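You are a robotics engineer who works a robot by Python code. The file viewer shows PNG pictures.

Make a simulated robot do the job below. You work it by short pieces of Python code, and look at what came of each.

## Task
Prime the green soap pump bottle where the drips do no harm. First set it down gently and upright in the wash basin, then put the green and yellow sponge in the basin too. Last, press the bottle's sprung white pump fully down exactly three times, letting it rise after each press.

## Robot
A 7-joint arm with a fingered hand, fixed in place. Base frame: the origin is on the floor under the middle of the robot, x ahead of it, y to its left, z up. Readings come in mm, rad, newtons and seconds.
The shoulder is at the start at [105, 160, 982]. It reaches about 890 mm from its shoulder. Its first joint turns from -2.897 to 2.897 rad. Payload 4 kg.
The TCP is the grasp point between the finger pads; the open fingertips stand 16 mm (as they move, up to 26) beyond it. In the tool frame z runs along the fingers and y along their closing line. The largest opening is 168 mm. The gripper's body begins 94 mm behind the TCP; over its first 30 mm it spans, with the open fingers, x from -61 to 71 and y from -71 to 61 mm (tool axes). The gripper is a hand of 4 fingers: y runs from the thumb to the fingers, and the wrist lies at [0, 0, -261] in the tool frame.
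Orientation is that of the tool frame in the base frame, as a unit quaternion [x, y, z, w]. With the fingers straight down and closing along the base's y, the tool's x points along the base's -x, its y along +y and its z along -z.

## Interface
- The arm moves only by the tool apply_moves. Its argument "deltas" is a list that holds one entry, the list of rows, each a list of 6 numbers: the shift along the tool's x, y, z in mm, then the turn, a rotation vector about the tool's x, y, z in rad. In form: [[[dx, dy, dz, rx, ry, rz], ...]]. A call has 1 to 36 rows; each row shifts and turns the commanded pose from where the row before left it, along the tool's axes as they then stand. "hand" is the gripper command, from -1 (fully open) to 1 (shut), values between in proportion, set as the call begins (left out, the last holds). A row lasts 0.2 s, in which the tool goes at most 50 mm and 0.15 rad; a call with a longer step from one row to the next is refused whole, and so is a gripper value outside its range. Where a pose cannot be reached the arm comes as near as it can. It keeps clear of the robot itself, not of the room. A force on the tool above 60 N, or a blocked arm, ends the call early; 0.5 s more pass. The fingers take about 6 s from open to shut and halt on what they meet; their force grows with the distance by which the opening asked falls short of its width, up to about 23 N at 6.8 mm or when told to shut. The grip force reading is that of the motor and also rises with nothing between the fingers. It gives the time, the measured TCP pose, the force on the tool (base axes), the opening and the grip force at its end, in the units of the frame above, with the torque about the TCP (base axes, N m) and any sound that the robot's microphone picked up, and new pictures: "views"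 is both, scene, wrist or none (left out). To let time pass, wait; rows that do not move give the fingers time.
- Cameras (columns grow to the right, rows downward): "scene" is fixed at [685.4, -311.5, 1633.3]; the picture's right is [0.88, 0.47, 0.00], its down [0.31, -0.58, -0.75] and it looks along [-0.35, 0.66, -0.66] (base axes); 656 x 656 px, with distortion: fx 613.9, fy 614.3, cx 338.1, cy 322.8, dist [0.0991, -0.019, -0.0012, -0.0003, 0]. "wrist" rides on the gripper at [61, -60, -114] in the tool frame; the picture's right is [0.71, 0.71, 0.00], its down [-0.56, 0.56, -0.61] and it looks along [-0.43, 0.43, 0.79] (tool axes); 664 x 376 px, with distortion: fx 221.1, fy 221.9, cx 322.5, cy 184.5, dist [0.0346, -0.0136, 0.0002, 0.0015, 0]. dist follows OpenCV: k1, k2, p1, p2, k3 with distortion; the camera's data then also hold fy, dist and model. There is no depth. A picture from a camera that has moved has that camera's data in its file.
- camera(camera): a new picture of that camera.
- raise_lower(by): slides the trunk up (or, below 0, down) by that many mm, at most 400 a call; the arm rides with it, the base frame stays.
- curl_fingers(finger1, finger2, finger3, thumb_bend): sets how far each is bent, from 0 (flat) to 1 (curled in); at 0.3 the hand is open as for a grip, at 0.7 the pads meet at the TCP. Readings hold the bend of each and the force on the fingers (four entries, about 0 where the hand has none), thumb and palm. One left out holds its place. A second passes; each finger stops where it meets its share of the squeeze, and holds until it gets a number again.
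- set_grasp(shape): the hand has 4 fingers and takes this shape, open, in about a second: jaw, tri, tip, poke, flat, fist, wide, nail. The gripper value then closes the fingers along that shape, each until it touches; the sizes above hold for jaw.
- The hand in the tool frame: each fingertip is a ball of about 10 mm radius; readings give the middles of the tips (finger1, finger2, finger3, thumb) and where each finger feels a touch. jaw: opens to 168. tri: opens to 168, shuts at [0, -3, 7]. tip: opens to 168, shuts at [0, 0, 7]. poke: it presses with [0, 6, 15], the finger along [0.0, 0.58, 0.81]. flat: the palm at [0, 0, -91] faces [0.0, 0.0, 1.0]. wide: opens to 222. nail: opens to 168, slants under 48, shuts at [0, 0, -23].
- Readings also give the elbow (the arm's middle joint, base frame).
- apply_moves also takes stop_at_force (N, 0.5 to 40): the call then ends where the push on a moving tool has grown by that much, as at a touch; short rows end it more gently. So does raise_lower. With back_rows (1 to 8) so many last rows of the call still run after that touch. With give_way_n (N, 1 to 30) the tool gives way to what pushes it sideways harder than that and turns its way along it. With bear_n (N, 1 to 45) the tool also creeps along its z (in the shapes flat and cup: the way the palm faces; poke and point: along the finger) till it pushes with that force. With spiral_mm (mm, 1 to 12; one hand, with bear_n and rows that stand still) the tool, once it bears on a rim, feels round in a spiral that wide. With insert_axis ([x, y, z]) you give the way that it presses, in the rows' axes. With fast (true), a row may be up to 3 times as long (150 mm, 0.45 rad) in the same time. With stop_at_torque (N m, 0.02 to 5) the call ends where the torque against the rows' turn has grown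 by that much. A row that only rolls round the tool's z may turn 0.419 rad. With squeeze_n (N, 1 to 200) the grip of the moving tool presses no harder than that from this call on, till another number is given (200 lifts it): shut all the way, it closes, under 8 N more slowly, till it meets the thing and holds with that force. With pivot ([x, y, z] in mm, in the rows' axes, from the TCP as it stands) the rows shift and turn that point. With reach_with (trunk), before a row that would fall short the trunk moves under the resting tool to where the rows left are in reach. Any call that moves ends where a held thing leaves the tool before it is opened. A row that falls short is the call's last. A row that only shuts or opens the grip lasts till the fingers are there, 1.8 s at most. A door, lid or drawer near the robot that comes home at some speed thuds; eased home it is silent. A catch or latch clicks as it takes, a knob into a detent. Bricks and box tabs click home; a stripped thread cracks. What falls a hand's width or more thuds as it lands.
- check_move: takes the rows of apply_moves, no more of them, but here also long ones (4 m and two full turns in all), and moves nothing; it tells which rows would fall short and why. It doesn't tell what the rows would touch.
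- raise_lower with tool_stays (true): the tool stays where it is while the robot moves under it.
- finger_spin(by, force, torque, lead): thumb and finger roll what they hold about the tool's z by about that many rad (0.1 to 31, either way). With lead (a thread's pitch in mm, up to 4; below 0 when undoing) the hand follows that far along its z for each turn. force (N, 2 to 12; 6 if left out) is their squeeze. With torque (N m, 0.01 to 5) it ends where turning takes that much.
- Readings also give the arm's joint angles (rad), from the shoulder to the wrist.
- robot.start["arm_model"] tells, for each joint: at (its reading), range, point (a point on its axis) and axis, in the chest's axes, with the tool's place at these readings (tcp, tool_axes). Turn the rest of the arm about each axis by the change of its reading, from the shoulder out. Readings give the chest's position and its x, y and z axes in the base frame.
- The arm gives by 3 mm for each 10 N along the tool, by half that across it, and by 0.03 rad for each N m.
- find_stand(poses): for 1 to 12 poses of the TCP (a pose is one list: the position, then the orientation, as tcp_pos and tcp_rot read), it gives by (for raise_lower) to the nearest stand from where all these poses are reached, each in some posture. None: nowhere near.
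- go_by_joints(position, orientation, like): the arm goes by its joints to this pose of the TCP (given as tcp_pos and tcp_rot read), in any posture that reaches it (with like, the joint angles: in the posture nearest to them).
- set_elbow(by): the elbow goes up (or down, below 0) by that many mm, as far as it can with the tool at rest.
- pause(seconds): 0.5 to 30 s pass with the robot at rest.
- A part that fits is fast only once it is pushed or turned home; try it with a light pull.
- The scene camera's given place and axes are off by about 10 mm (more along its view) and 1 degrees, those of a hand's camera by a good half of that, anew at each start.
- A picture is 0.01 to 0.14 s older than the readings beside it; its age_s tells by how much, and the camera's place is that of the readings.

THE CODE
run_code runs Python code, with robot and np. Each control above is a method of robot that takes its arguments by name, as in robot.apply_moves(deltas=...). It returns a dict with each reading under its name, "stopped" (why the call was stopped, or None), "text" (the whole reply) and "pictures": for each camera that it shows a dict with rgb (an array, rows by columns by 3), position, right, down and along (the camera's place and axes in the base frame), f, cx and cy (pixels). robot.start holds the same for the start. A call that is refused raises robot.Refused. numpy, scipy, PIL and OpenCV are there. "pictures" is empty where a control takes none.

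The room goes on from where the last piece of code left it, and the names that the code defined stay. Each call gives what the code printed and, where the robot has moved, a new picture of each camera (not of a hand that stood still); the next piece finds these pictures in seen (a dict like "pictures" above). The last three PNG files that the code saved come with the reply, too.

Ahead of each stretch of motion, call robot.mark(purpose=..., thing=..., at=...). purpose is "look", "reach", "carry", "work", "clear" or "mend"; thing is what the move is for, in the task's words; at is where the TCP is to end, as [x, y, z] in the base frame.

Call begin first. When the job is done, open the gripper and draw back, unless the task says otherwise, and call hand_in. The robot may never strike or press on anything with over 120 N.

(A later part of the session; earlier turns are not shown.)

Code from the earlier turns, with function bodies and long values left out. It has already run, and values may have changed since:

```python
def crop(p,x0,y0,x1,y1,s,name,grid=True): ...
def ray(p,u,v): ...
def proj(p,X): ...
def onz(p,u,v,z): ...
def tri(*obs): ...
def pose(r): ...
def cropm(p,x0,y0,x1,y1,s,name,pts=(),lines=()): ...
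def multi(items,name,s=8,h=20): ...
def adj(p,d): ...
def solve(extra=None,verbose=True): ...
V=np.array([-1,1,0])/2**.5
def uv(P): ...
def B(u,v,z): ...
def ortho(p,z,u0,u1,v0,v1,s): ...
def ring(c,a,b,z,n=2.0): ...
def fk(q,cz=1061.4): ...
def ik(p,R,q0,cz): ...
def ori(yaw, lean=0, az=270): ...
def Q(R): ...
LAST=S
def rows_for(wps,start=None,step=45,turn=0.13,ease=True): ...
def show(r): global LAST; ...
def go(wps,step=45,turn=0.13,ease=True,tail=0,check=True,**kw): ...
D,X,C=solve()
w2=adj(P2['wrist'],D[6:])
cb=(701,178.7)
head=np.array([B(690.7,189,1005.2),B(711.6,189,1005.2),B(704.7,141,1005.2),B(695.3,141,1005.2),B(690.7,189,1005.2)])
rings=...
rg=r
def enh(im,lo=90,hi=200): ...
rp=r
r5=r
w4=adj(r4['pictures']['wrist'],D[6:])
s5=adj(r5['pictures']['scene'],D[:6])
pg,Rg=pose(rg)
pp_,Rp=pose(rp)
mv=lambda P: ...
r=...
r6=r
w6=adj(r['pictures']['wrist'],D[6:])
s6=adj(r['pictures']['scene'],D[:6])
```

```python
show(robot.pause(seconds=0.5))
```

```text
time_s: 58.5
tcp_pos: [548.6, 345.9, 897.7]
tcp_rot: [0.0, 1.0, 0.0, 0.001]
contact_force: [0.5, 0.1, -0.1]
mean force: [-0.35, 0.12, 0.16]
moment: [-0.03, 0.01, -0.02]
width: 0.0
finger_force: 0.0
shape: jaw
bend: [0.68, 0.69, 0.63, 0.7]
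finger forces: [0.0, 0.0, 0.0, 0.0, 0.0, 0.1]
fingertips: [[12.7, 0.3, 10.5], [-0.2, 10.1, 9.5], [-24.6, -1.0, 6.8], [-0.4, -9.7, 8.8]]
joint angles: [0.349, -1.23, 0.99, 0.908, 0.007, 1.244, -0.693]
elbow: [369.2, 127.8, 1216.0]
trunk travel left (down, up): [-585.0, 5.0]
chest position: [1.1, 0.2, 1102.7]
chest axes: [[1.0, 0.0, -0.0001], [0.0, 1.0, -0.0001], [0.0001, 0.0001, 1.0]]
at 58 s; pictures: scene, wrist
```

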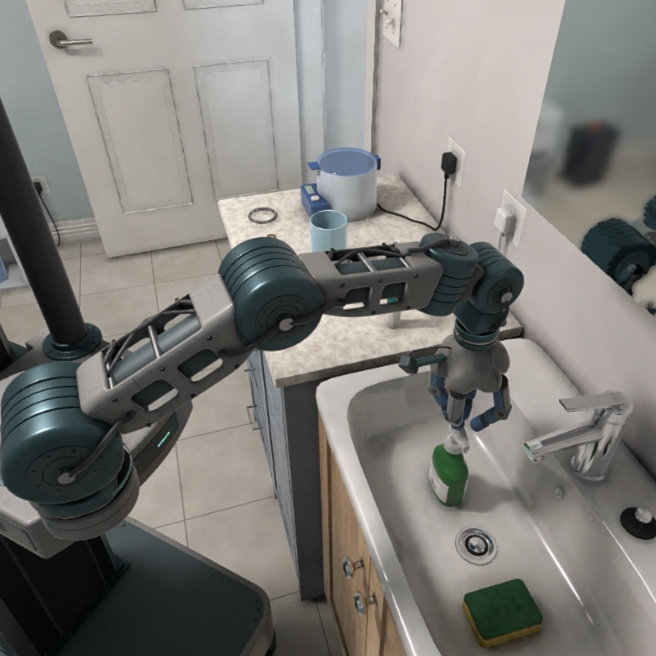

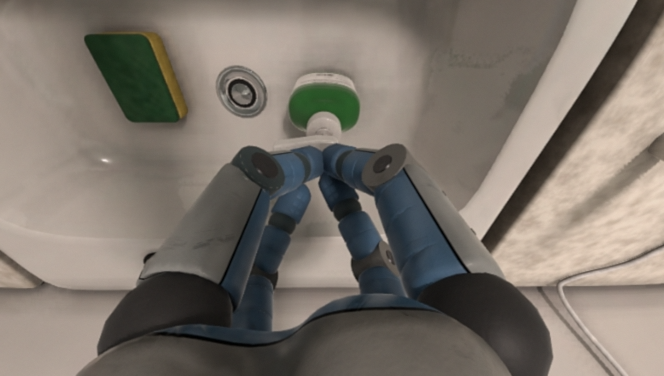

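```python
robot.mark(purpose='work',thing="the bottle's white pump",at=B(632,-146.5,870).tolist())
p,R=pose(LAST);d=R.T@(B(632,-146.5,p[2])-p)
rows=[[d[0]*.6,d[1]*.6,2.5,0,0,0],[d[0]*.4,d[1]*.4,3.5,0,0,0]]+[[0,0,3,0,0,0]]*5+[[0]*6]*2
r=robot.apply_moves(deltas=[rows],stop_at_force=35,views='both');show(r)
def look(r):
    crop(r['pictures']['wrist'],240,70,410,230,5,'a.png');crop(r['pictures']['scene'],400,380,520,520,6,'b.png')
look(r)
```

```text
time_s: 60.8
tcp_pos: [548.9, 343.2, 879.9]
tcp_rot: [0.001, 1.0, 0.0, 0.001]
contact_force: [-0.2, 0.3, 5.5]
mean force: [0.03, -0.19, 5.97]
moment: [0.02, 0.06, 0.03]
width: 0.1
finger_force: 3.1
shape: jaw
bend: [0.69, 0.69, 0.69, 0.7]
finger forces: [0.0, 0.0, 0.0, 0.0, 0.0, 0.0]
fingertips: [[10.5, -0.1, 6.8], [0.7, 9.7, 7.3], [-12.0, 0.1, 8.7], [0.1, -10.0, 7.4]]
joint angles: [0.368, -1.248, 1.018, 0.908, 0.0, 1.215, -0.691]
elbow: [368.9, 126.8, 1204.7]
joints allow a turn about the tool's z of: [3.665, -2.269]
trunk travel left (down, up): [-585.0, 5.0]
chest position: [-0.3, 0.3, 1098.1]
chest axes: [[1.0, 0.0, 0.0003], [0.0, 1.0, 0.0001], [-0.0003, -0.0001, 1.0]]
at 61 s; pictures: scene, wrist, a.png, b.png
```

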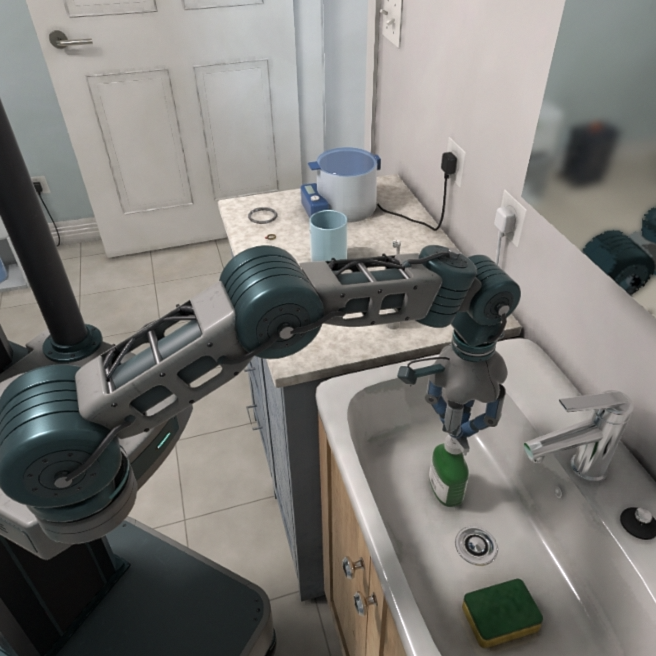

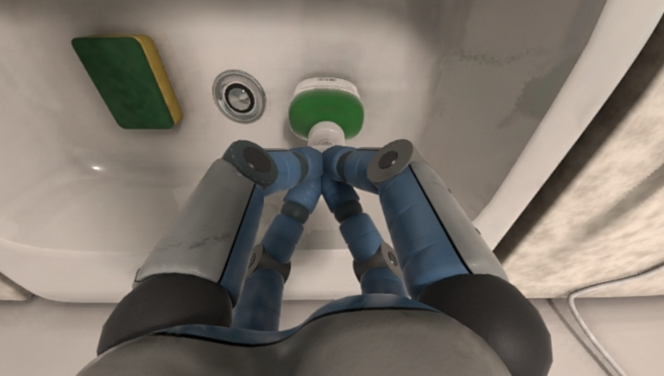

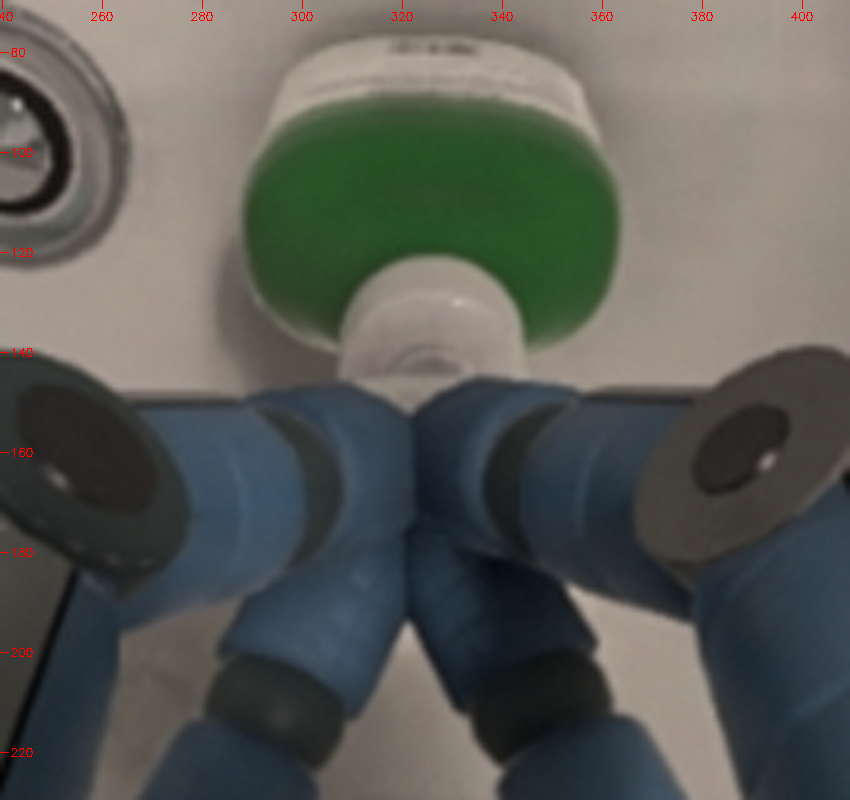

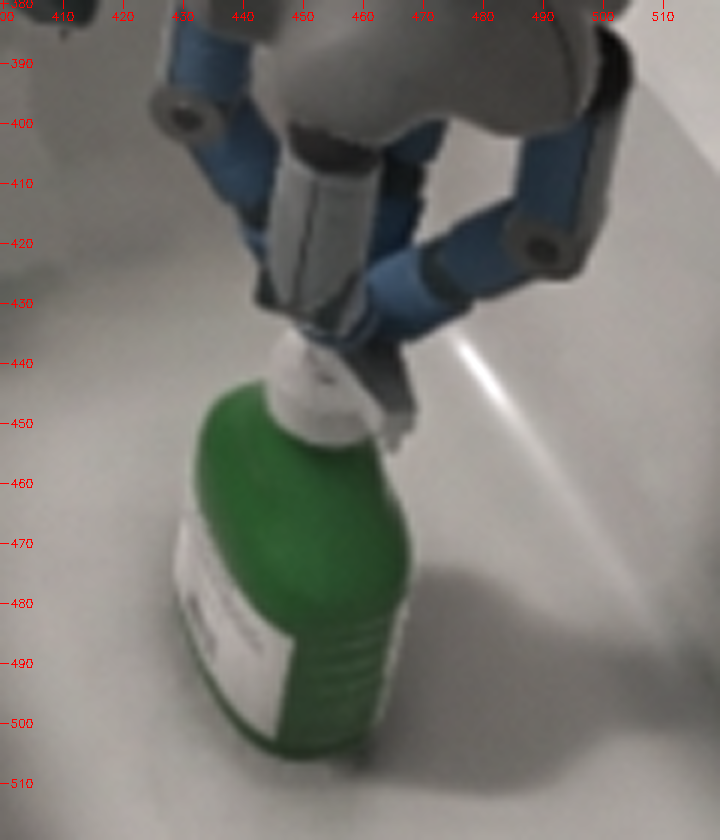

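```python
r=robot.apply_moves(deltas=[[[0,0,3,0,0,0]]*4+[[0]*6]*2],stop_at_force=35,views='both');show(r);look(r)
```

```text
time_s: 62.4
tcp_pos: [548.8, 344.3, 871.0]
tcp_rot: [0.001, 1.0, 0.003, 0.002]
contact_force: [-0.9, -0.4, 14.9]
mean force: [-0.41, -0.25, 14.51]
moment: [0.03, 0.09, 0.03]
width: 5.7
finger_force: 2.5
shape: jaw
bend: [0.69, 0.7, 0.69, 0.68]
finger forces: [12.5, 0.1, 0.1, 0.0, 0.0, 0.1]
fingertips: [[11.6, 0.2, 5.8], [0.6, 9.5, 5.6], [-11.6, -0.3, 7.4], [0.0, -11.0, 5.3]]
touch: [[9.3, 1.5, 12.0], -, -, -]
joint angles: [0.37, -1.246, 1.033, 0.911, 0.0, 1.19, -0.691]
elbow: [367.5, 126.5, 1202.4]
joints allow a turn about the tool's z of: [3.665, -2.269]
trunk travel left (down, up): [-585.0, 5.0]
chest position: [-0.5, -0.6, 1099.2]
chest axes: [[1.0, 0.0, 0.0009], [0.0, 1.0, 0.0005], [-0.0009, -0.0005, 1.0]]
at 62 s; pictures: scene, wrist, a.png, b.png
```

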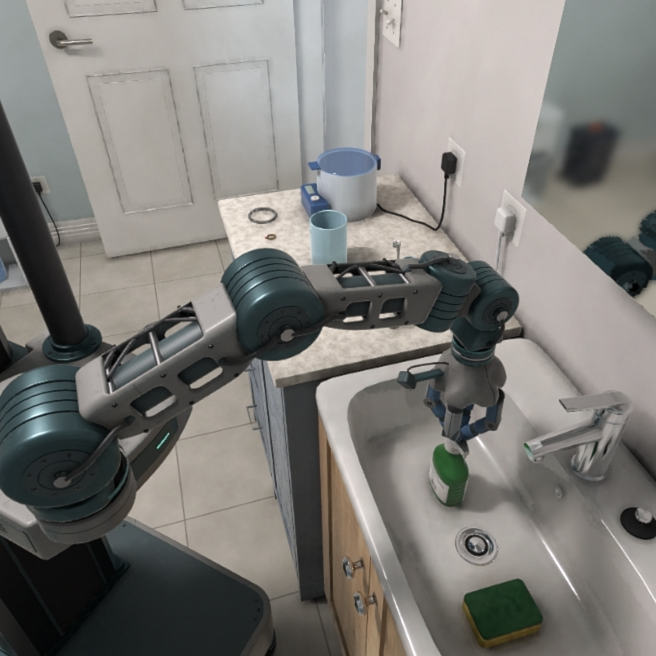

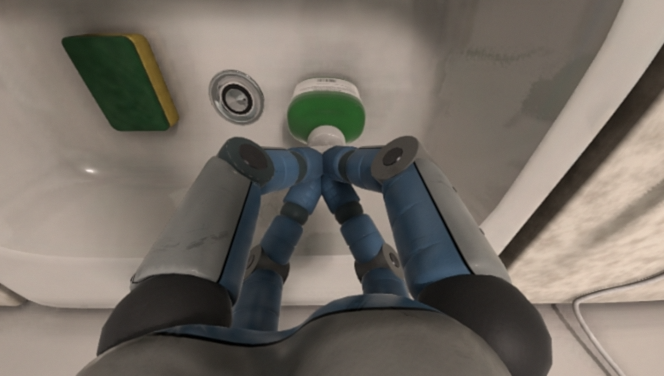

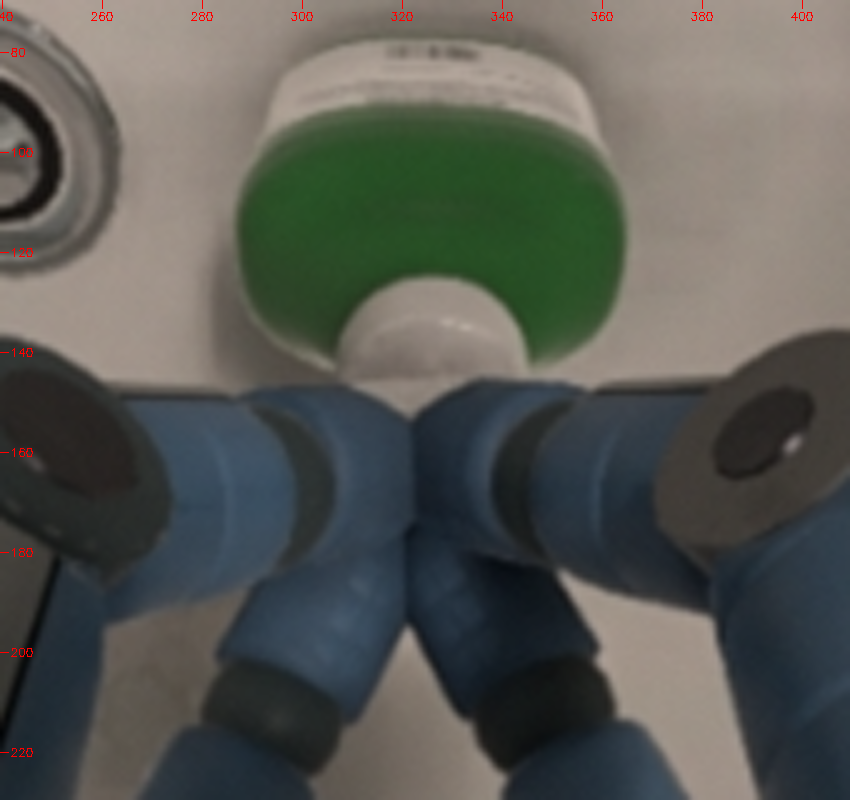

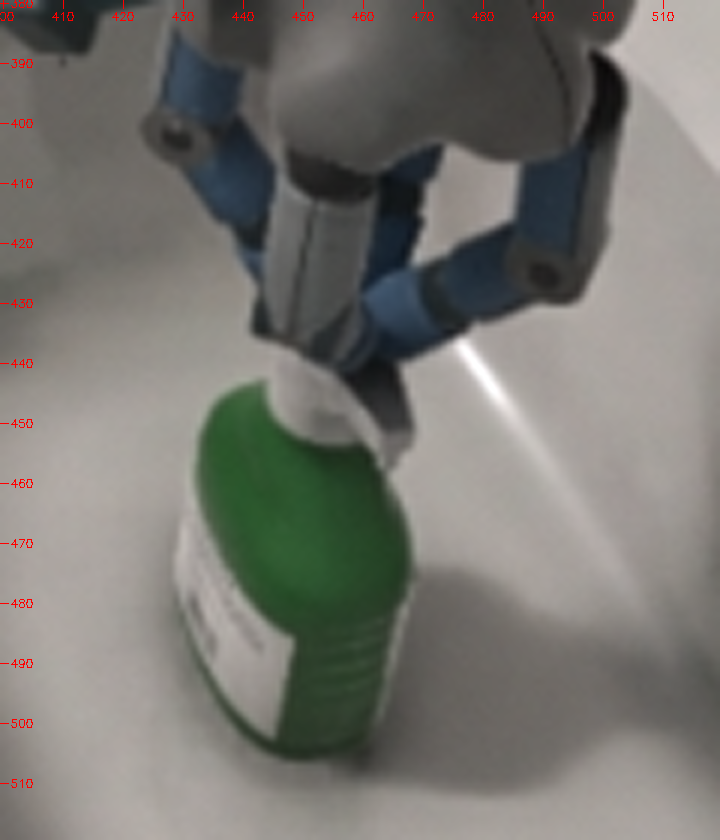

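```python
def depth(r): return 867.3-(r['tcp_pos'][2]-10-np.mean([r['fingertips'][i][2] for i in (0,1,3)]))
HIST=[r]
print(depth(r))
r=robot.apply_moves(deltas=[[[0,0,2,0,0,0]]*3+[[0]*6]*2],stop_at_force=25,views='both');show(r);look(r);print(depth(r));HIST.append(r)
```

```text
11.866666666666674
time_s: 63.9
tcp_pos: [549.5, 343.8, 870.5]
tcp_rot: [0.0, 1.0, 0.006, 0.001]
contact_force: [-2.5, 1.0, 23.1]
mean force: [-1.31, 0.69, 22.54]
moment: [0.04, 0.18, 0.01]
width: 2.4
finger_force: 22.4
shape: jaw
bend: [0.7, 0.71, 0.7, 0.72]
finger forces: [0.1, 0.0, 0.1, 0.1, 0.0, 0.1]
fingertips: [[10.0, 0.1, 6.2], [-0.1, 8.0, 5.7], [-9.9, 0.7, 6.3], [-0.3, -7.5, 6.1]]
joint angles: [0.37, -1.241, 1.037, 0.911, -0.019, 1.185, -0.681]
elbow: [374.6, 127.6, 1200.7]
joints allow a turn about the tool's z of: [3.665, -2.269]
trunk travel left (down, up): [-585.0, 5.0]
chest position: [-0.2, -1.2, 1099.8]
chest axes: [[1.0, 0.0002, 0.0016], [-0.0002, 1.0, 0.0008], [-0.0016, -0.0008, 1.0]]
12.799999999999955
at 64 s; pictures: scene, wrist, a.png, b.png
```

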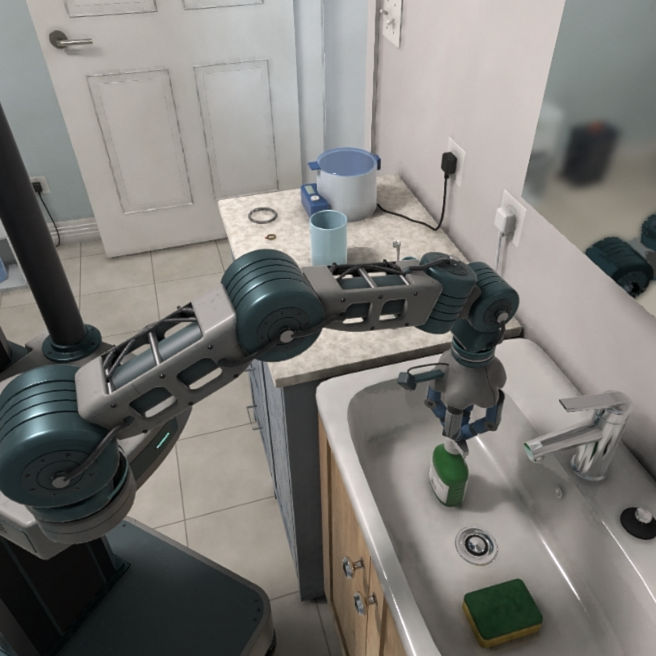

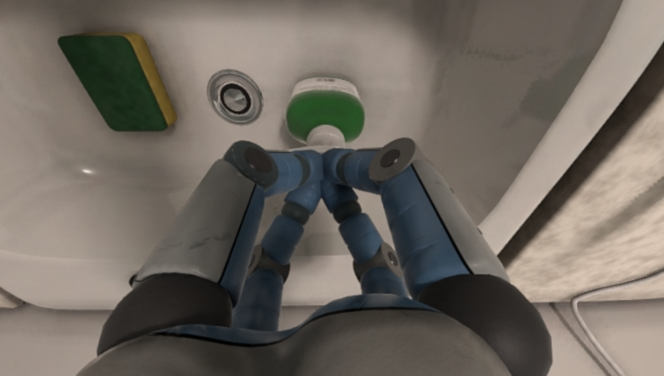

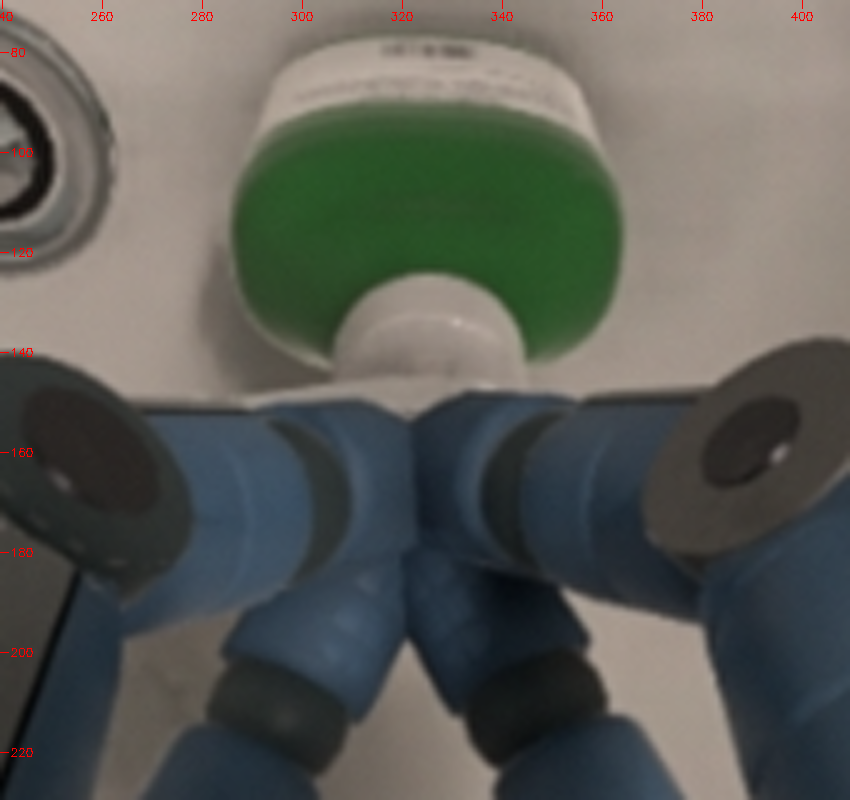

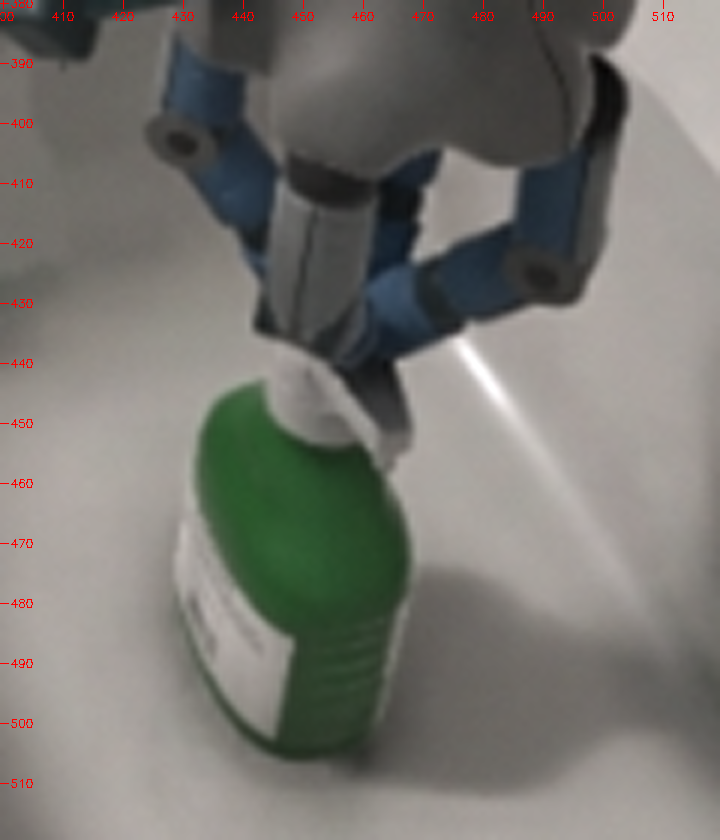

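```python
multi([(x['pictures']['scene'],458,445) for x in (r5,r6,HIST[0],HIST[1])],'c.png',s=8)
def onv(p,q,v):
    o,d=ray(p,*q);return uv(o+d*(v-o@V)/(d@V))
print('head back bottom',onv(w2,(325,221.5),189),'top',onv(w2,(325,238.5),189))
wg=adj(rg['pictures']['wrist'],D[6:])
print('boss top',onv(wg,(329,259),178.7),'head back bottom',onv(wg,(330,286),189),'collar top',onv(wg,(329,245),178.7))
cropm(wg,280,190,380,310,8,'a.png',[],[proj(wg,ring(cb,rr,rr,z)) for rr,z in [(15,971.3),(7,975),(7,978),(3.5,993)]])
print(proj(s5,[B(629.5,-180,867.5-k) for k in (0,12,15)]))
```

```text
head back bottom [700.8 189.  995.6] top [ 700.7  189.  1005.1]
boss top [701.8 178.7 978. ] head back bottom [699.5 189.  995.6] collar top [702.1 178.7 970.6]
[[466.9 445.9]
 [465.8 450.9]
 [465.6 452.1]]
at 64 s; pictures: t.png, c.png, a.png
```

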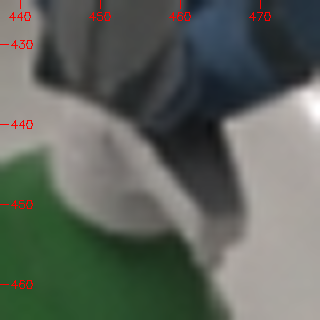

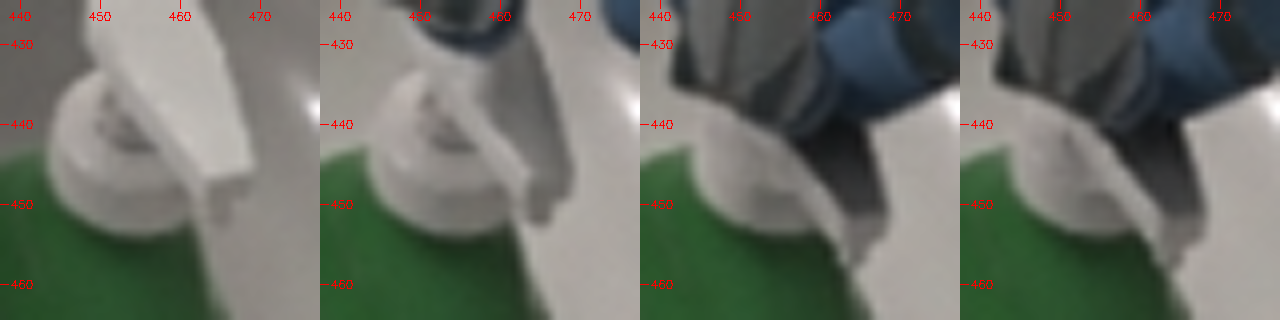

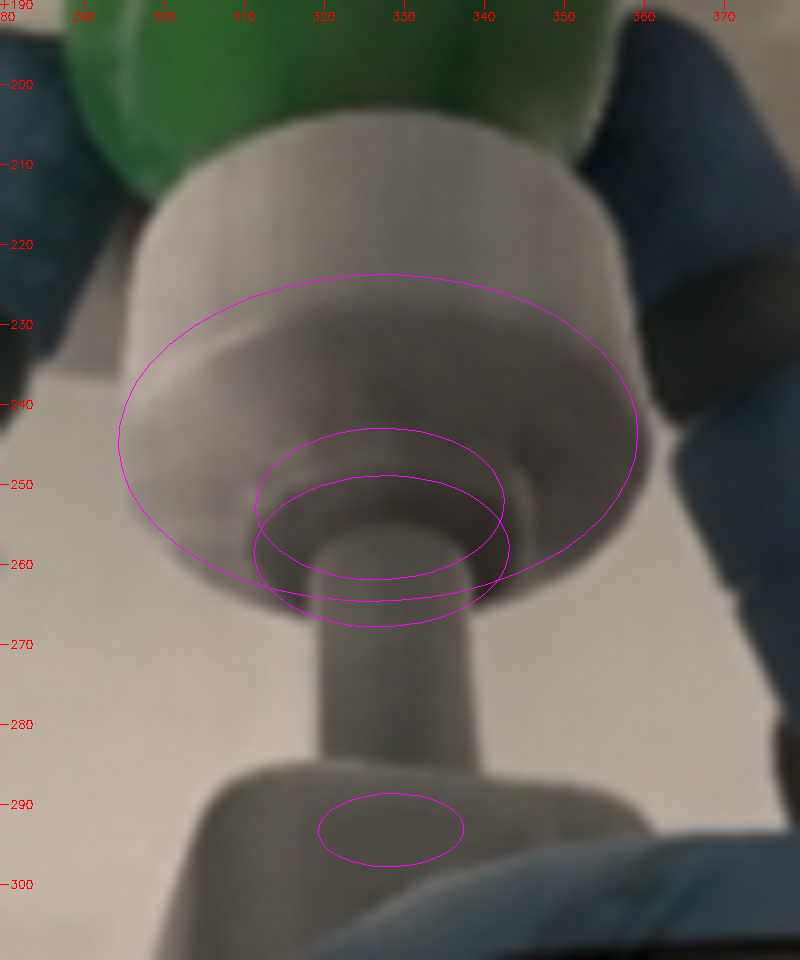

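```python
UP=[[0,0,-k,0,0,0] for k in (5,8,8,8,4)]+[[0]*6]*3
DOWN=[[0,0,k,0,0,0] for k in (4,5,5,5,5,4,3,2)]+[[0]*6]*3
robot.mark(purpose='work',thing="the bottle's white pump",at=B(632,-146.5,892).tolist())
r=robot.apply_moves(deltas=[UP],views='both');show(r);HIST.append(r)
multi([(x['pictures']['scene'],458,445) for x in (r5,r6,HIST[1],r)],'c.png',s=8)
```

```text
time_s: 65.1
tcp_pos: [550.0, 341.4, 886.2]
tcp_rot: [0.001, 1.0, 0.002, -0.002]
contact_force: [0.1, 1.5, 0.1]
moment: [0.02, -0.03, -0.01]
width: 0.0
finger_force: 23.4
shape: jaw
bend: [0.69, 0.7, 0.69, 0.7]
finger forces: [0.1, 0.1, 0.1, 0.1, 0.1, 0.0]
fingertips: [[10.3, -0.1, 8.1], [0.2, 8.1, 7.9], [-10.0, 0.1, 7.9], [0.3, -8.4, 6.9]]
joint angles: [0.36, -1.23, 0.998, 0.916, -0.01, 1.227, -0.689]
elbow: [367.7, 124.9, 1210.0]
joints allow a turn about the tool's z of: [3.665, -2.269]
trunk travel left (down, up): [-583.0, 7.0]
chest position: [0.1, -0.3, 1098.6]
chest axes: [[1.0, -0.0001, 0.0], [0.0001, 1.0, -0.0001], [0.0, 0.0001, 1.0]]
stopped in row 5: the held thing left the tool; the commanded pose is now the measured one
at 65 s; pictures: scene, wrist, t.png, c.png
```

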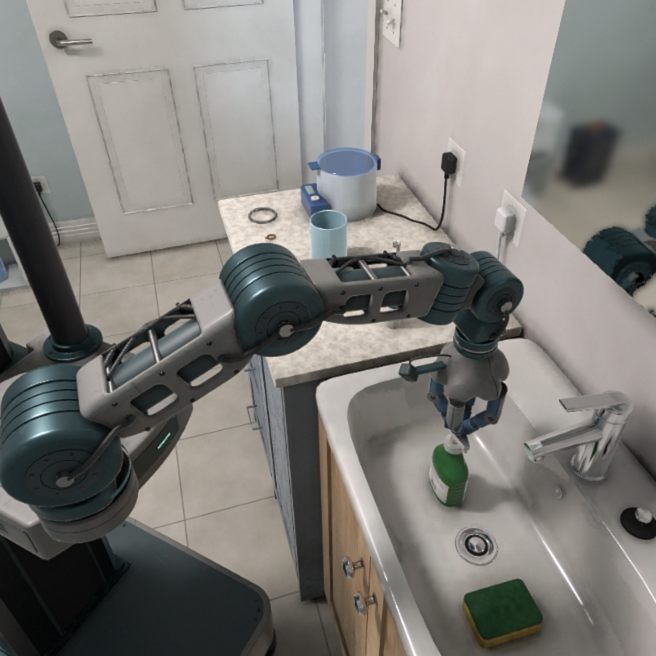

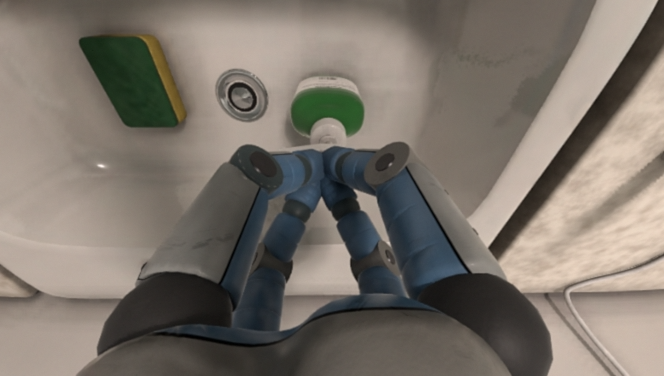

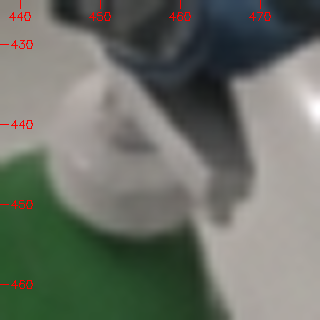

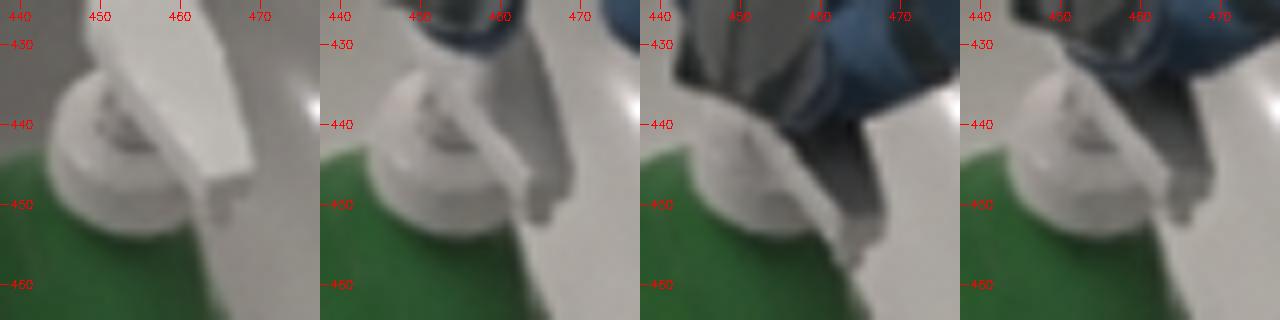

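```python
def press():
    robot.mark(purpose='work',thing="the bottle's white pump",at=B(631,-145.5,870.5).tolist())
    p,R=pose(LAST);d=B(631,-145.5,860)-p
    w=np.array([3,4,5,5,4,3,2.]);w/=w.sum()
    rows=[np.r_[R.T@np.r_[d[:2]*(i==0),d[2]*k],0,0,0].tolist() for i,k in enumerate(w)]+[[0]*6]*3
    r=robot.apply_moves(deltas=[rows],stop_at_force=38,views='both');show(r);HIST.append(r);print('depth',depth(r));return r
r=press()
multi([(x['pictures']['scene'],458,445) for x in (r6,HIST[1],HIST[2],r)],'c.png',s=8)
```

```text
time_s: 67.7
tcp_pos: [549.5, 345.8, 871.9]
tcp_rot: [0.002, 1.0, 0.005, 0.0]
contact_force: [0.4, -0.8, 19.5]
mean force: [0.16, -0.04, 18.98]
moment: [0.06, 0.09, -0.02]
width: 0.0
finger_force: 6.1
shape: jaw
bend: [0.7, 0.7, 0.69, 0.7]
finger forces: [0.0, 0.0, 0.0, 0.0, 0.0, 0.0]
fingertips: [[11.1, 0.9, 7.2], [-0.1, 7.9, 7.1], [-11.3, -0.2, 7.6], [0.3, -8.4, 6.9]]
joint angles: [0.358, -1.232, 1.026, 0.925, -0.014, 1.183, -0.682]
elbow: [373.3, 127.4, 1205.7]
joints allow a turn about the tool's z of: [3.665, -2.269]
trunk travel left (down, up): [-583.0, 7.0]
chest position: [-0.8, -0.3, 1100.2]
chest axes: [[1.0, 0.0001, 0.0012], [-0.0001, 1.0, 0.0007], [-0.0012, -0.0007, 1.0]]
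depth 12.466666666666697
at 68 s; pictures: scene, wrist, t.png, c.png
```

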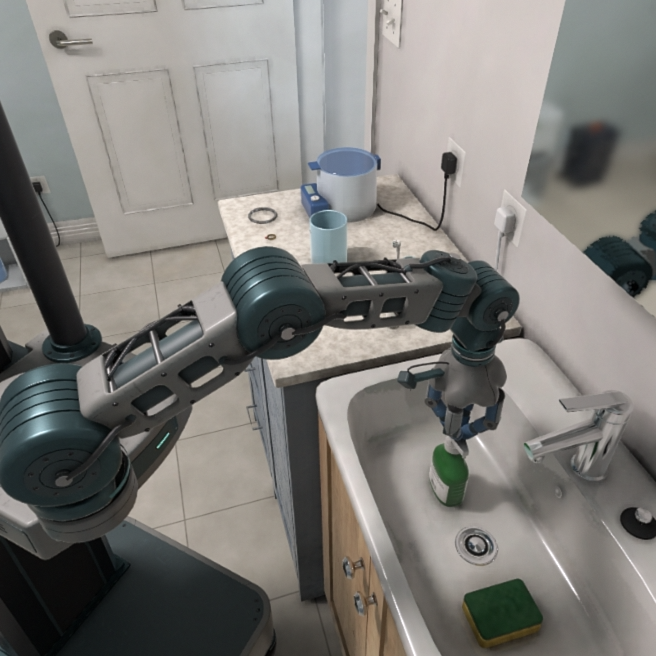

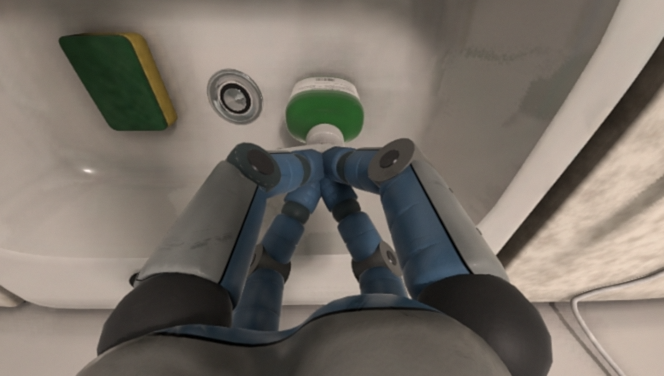

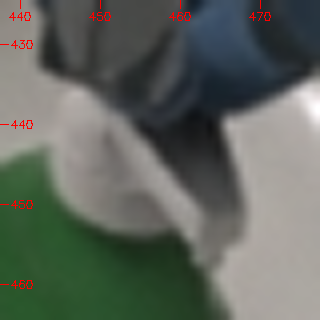

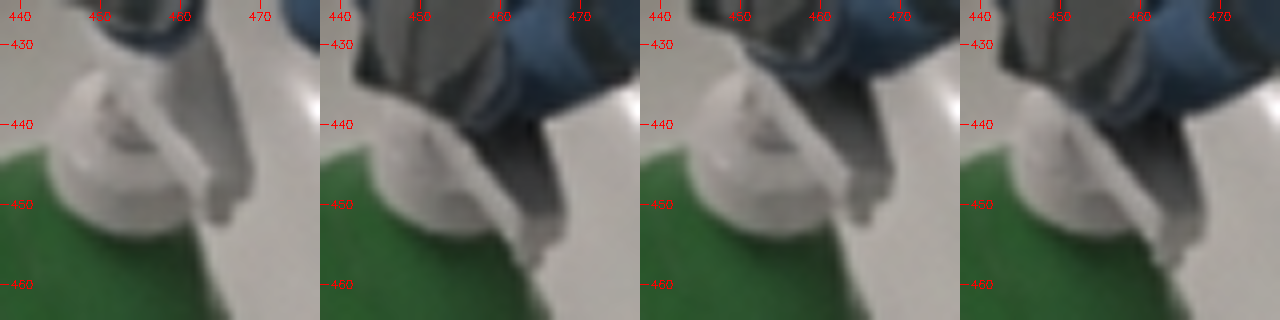

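```python
robot.mark(purpose='work',thing="the bottle's white pump",at=B(631,-145.5,890).tolist())
UP=[[0,0,-k,0,0,0] for k in (5,8,8,6,3)]+[[0]*6]*3
r=robot.apply_moves(deltas=[UP],views='both');show(r);HIST.append(r)
multi([(x['pictures']['scene'],458,445) for x in (r6,HIST[2],HIST[3],r)],'c.png',s=8)
```

```text
time_s: 69.5
tcp_pos: [550.6, 343.6, 891.7]
tcp_rot: [0.001, 1.0, 0.0, -0.001]
contact_force: [0.1, -1.1, -0.4]
mean force: [0.03, -0.34, -0.03]
moment: [0.01, -0.03, 0.02]
width: 0.0
finger_force: 2.7
shape: jaw
bend: [0.68, 0.7, 0.68, 0.7]
finger forces: [0.1, 0.0, 0.0, 0.1, 0.1, 0.1]
fingertips: [[12.1, 0.1, 7.6], [0.0, 9.3, 6.8], [-12.1, -0.7, 8.2], [-0.5, -8.7, 7.6]]
joint angles: [0.346, -1.218, 0.983, 0.929, -0.009, 1.229, -0.688]
elbow: [368.0, 128.5, 1214.9]
joints allow a turn about the tool's z of: [3.665, -2.269]
trunk travel left (down, up): [-583.0, 7.0]
chest position: [0.7, -1.3, 1097.6]
chest axes: [[1.0, -0.0001, -0.0001], [0.0001, 1.0, -0.0001], [0.0001, 0.0001, 1.0]]
at 70 s; pictures: scene, wrist, t.png, c.png
```

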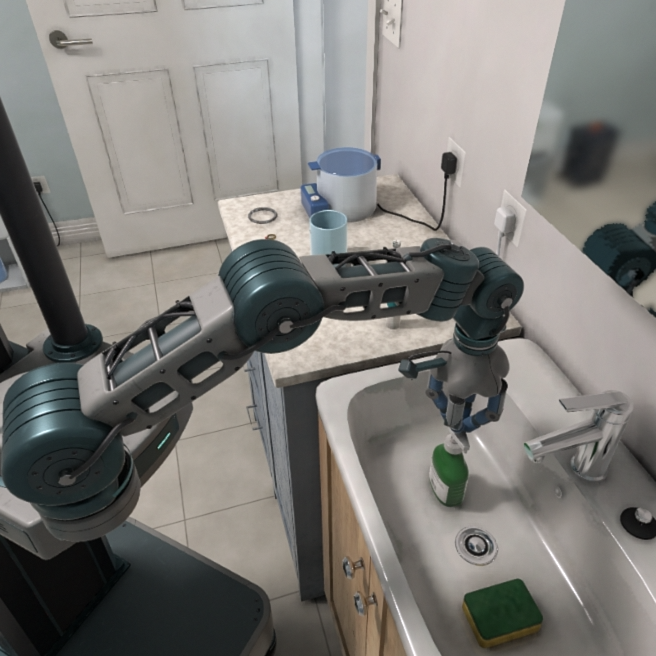

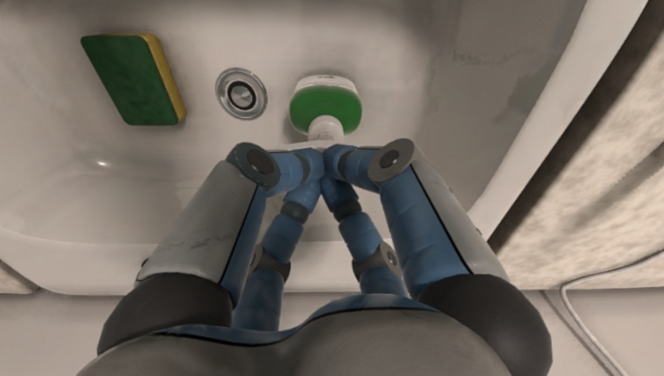

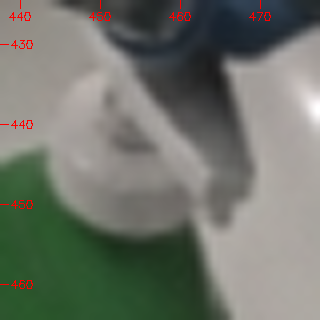

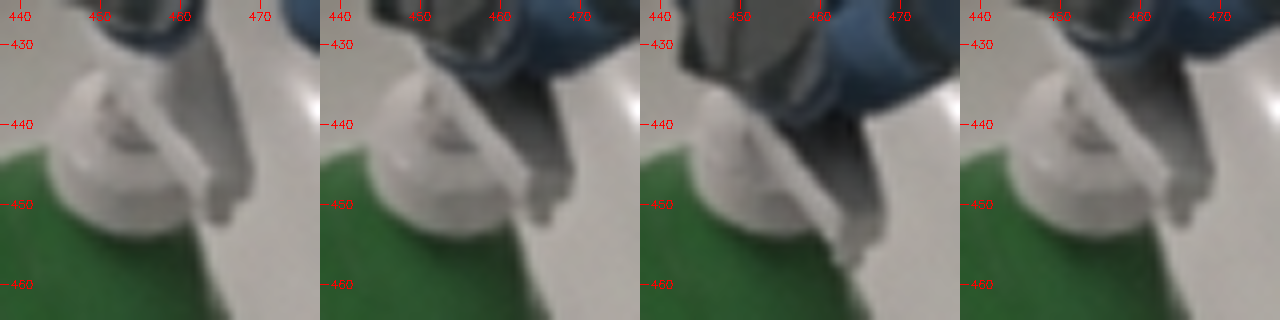

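```python
r=press()
multi([(x['pictures']['scene'],458,445) for x in (r6,HIST[1],HIST[3],r)],'c.png',s=8)
```

```text
time_s: 72.2
tcp_pos: [546.7, 344.3, 869.9]
tcp_rot: [0.0, 1.0, 0.005, 0.001]
contact_force: [-2.3, 0.6, 24.2]
mean force: [-1.01, 0.05, 22.58]
moment: [0.0, 0.12, 0.04]
width: 1.4
finger_force: 22.8
shape: jaw
bend: [0.7, 0.71, 0.7, 0.71]
finger forces: [0.0, 0.0, 0.1, 0.1, 0.1, 0.0]
fingertips: [[9.9, -0.4, 6.0], [-0.1, 8.3, 6.0], [-11.8, 0.3, 5.6], [-0.4, -7.9, 6.2]]
joint angles: [0.356, -1.23, 1.014, 0.949, -0.017, 1.169, -0.681]
elbow: [373.4, 130.0, 1205.7]
joints allow a turn about the tool's z of: [3.665, -2.269]
trunk travel left (down, up): [-583.0, 7.0]
chest position: [-1.1, -0.7, 1099.6]
chest axes: [[1.0, 0.0002, 0.0016], [-0.0002, 1.0, 0.0008], [-0.0016, -0.0008, 1.0]]
depth 13.466666666666697
at 72 s; pictures: scene, wrist, t.png, c.png
```

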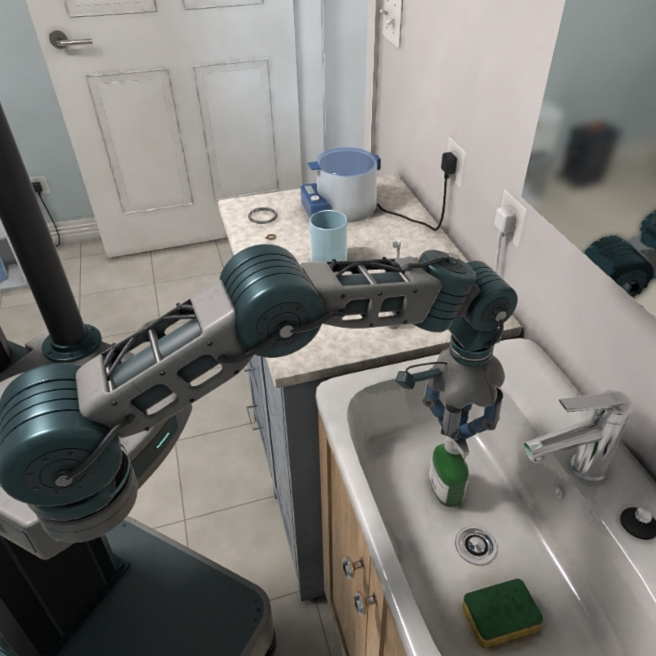

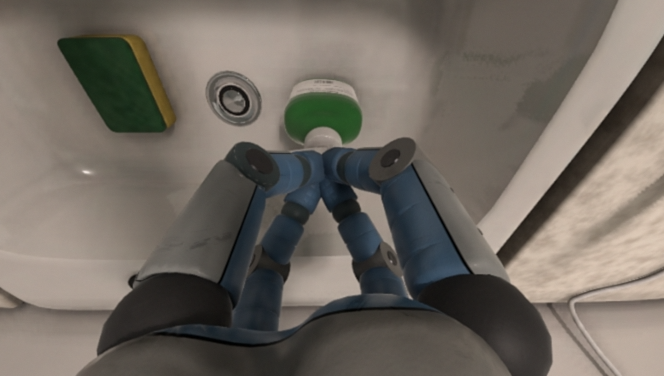

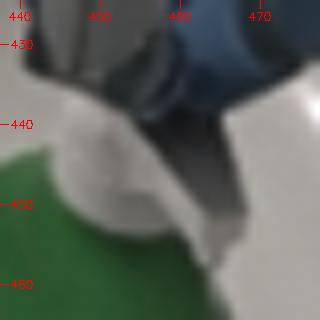

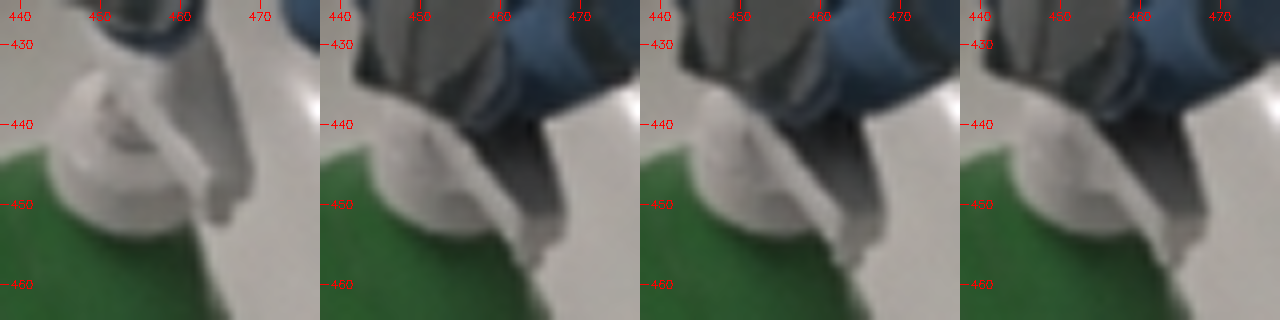

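```python
robot.mark(purpose='clear',thing="the bottle's white pump",at=B(545,-115,1020).tolist())
r=robot.apply_moves(deltas=[[[0,0,-k,0,0,0] for k in (5,8,8,9,10)]]);show(r)
p,R=pose(LAST)
r=go([(p+[0,0,35],ori(0)),(B(545,-115,1020),ori(0))],step=22,hand=-1,views='both')
```

```text
time_s: 73.7
tcp_pos: [548.2, 342.7, 900.3]
tcp_rot: [0.001, 1.0, 0.001, -0.001]
contact_force: [-0.3, -0.1, -1.3]
moment: [-0.02, 0.02, 0.01]
width: 0.0
finger_force: 3.5
shape: jaw
bend: [0.68, 0.7, 0.68, 0.7]
finger forces: [0.0, 0.0, 0.0, 0.0, 0.0, 0.0]
fingertips: [[11.3, 0.1, 8.5], [-0.3, 9.4, 8.3], [-12.3, 0.0, 8.3], [0.5, -9.8, 7.4]]
joint angles: [0.349, -1.223, 0.969, 0.922, -0.009, 1.25, -0.688]
elbow: [366.2, 125.4, 1217.8]
joints allow a turn about the tool's z of: [3.665, -2.269]
trunk travel left (down, up): [-583.0, 7.0]
chest position: [0.1, 1.2, 1099.1]
chest axes: [[1.0, -0.0002, -0.0001], [0.0002, 1.0, -0.0002], [0.0001, 0.0002, 1.0]]
10 rows; every row is in reach
time_s: 76.1
tcp_pos: [466.2, 305.5, 1019.3]
tcp_rot: [0.001, 1.0, 0.002, 0.0]
contact_force: [-0.6, 0.1, 0.5]
moment: [-0.01, -0.04, -0.01]
width: 167.4
finger_force: 0.1
shape: jaw
bend: [0.3, 0.3, 0.3, 0.29]
finger forces: [0.1, 0.0, 0.0, 0.1, 0.0, 0.1]
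fingertips: [[94.3, -0.4, 6.7], [-0.2, 93.7, 7.8], [-94.7, 0.0, 6.7], [-0.7, -93.3, 6.7]]
joint angles: [0.541, -1.513, 0.623, 1.112, -0.01, 1.405, -0.585]
elbow: [303.9, 63.7, 1291.5]
joints allow a turn about the tool's z of: [3.491, -3.665]
trunk travel left (down, up): [-583.0, 7.0]
chest position: [1.0, 1.3, 1099.5]
chest axes: [[1.0, 0.0, 0.0001], [0.0, 1.0, -0.0001], [-0.0001, 0.0001, 1.0]]
at 76 s; pictures: scene, wrist
```

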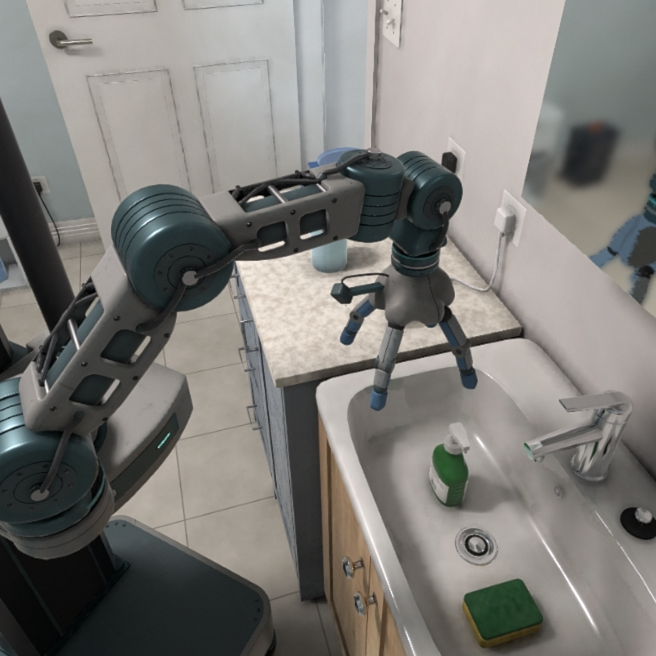

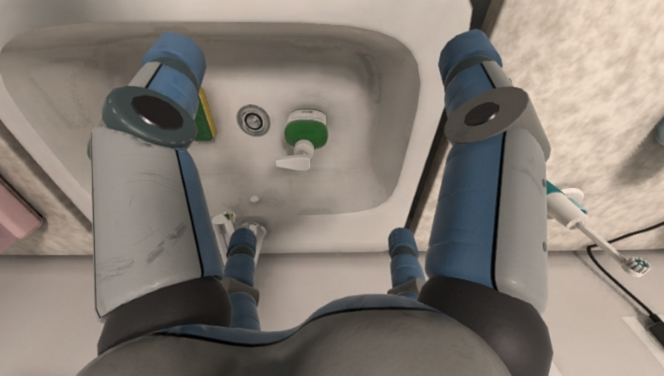

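Request:
hand_in()

```text
Handed in.
```

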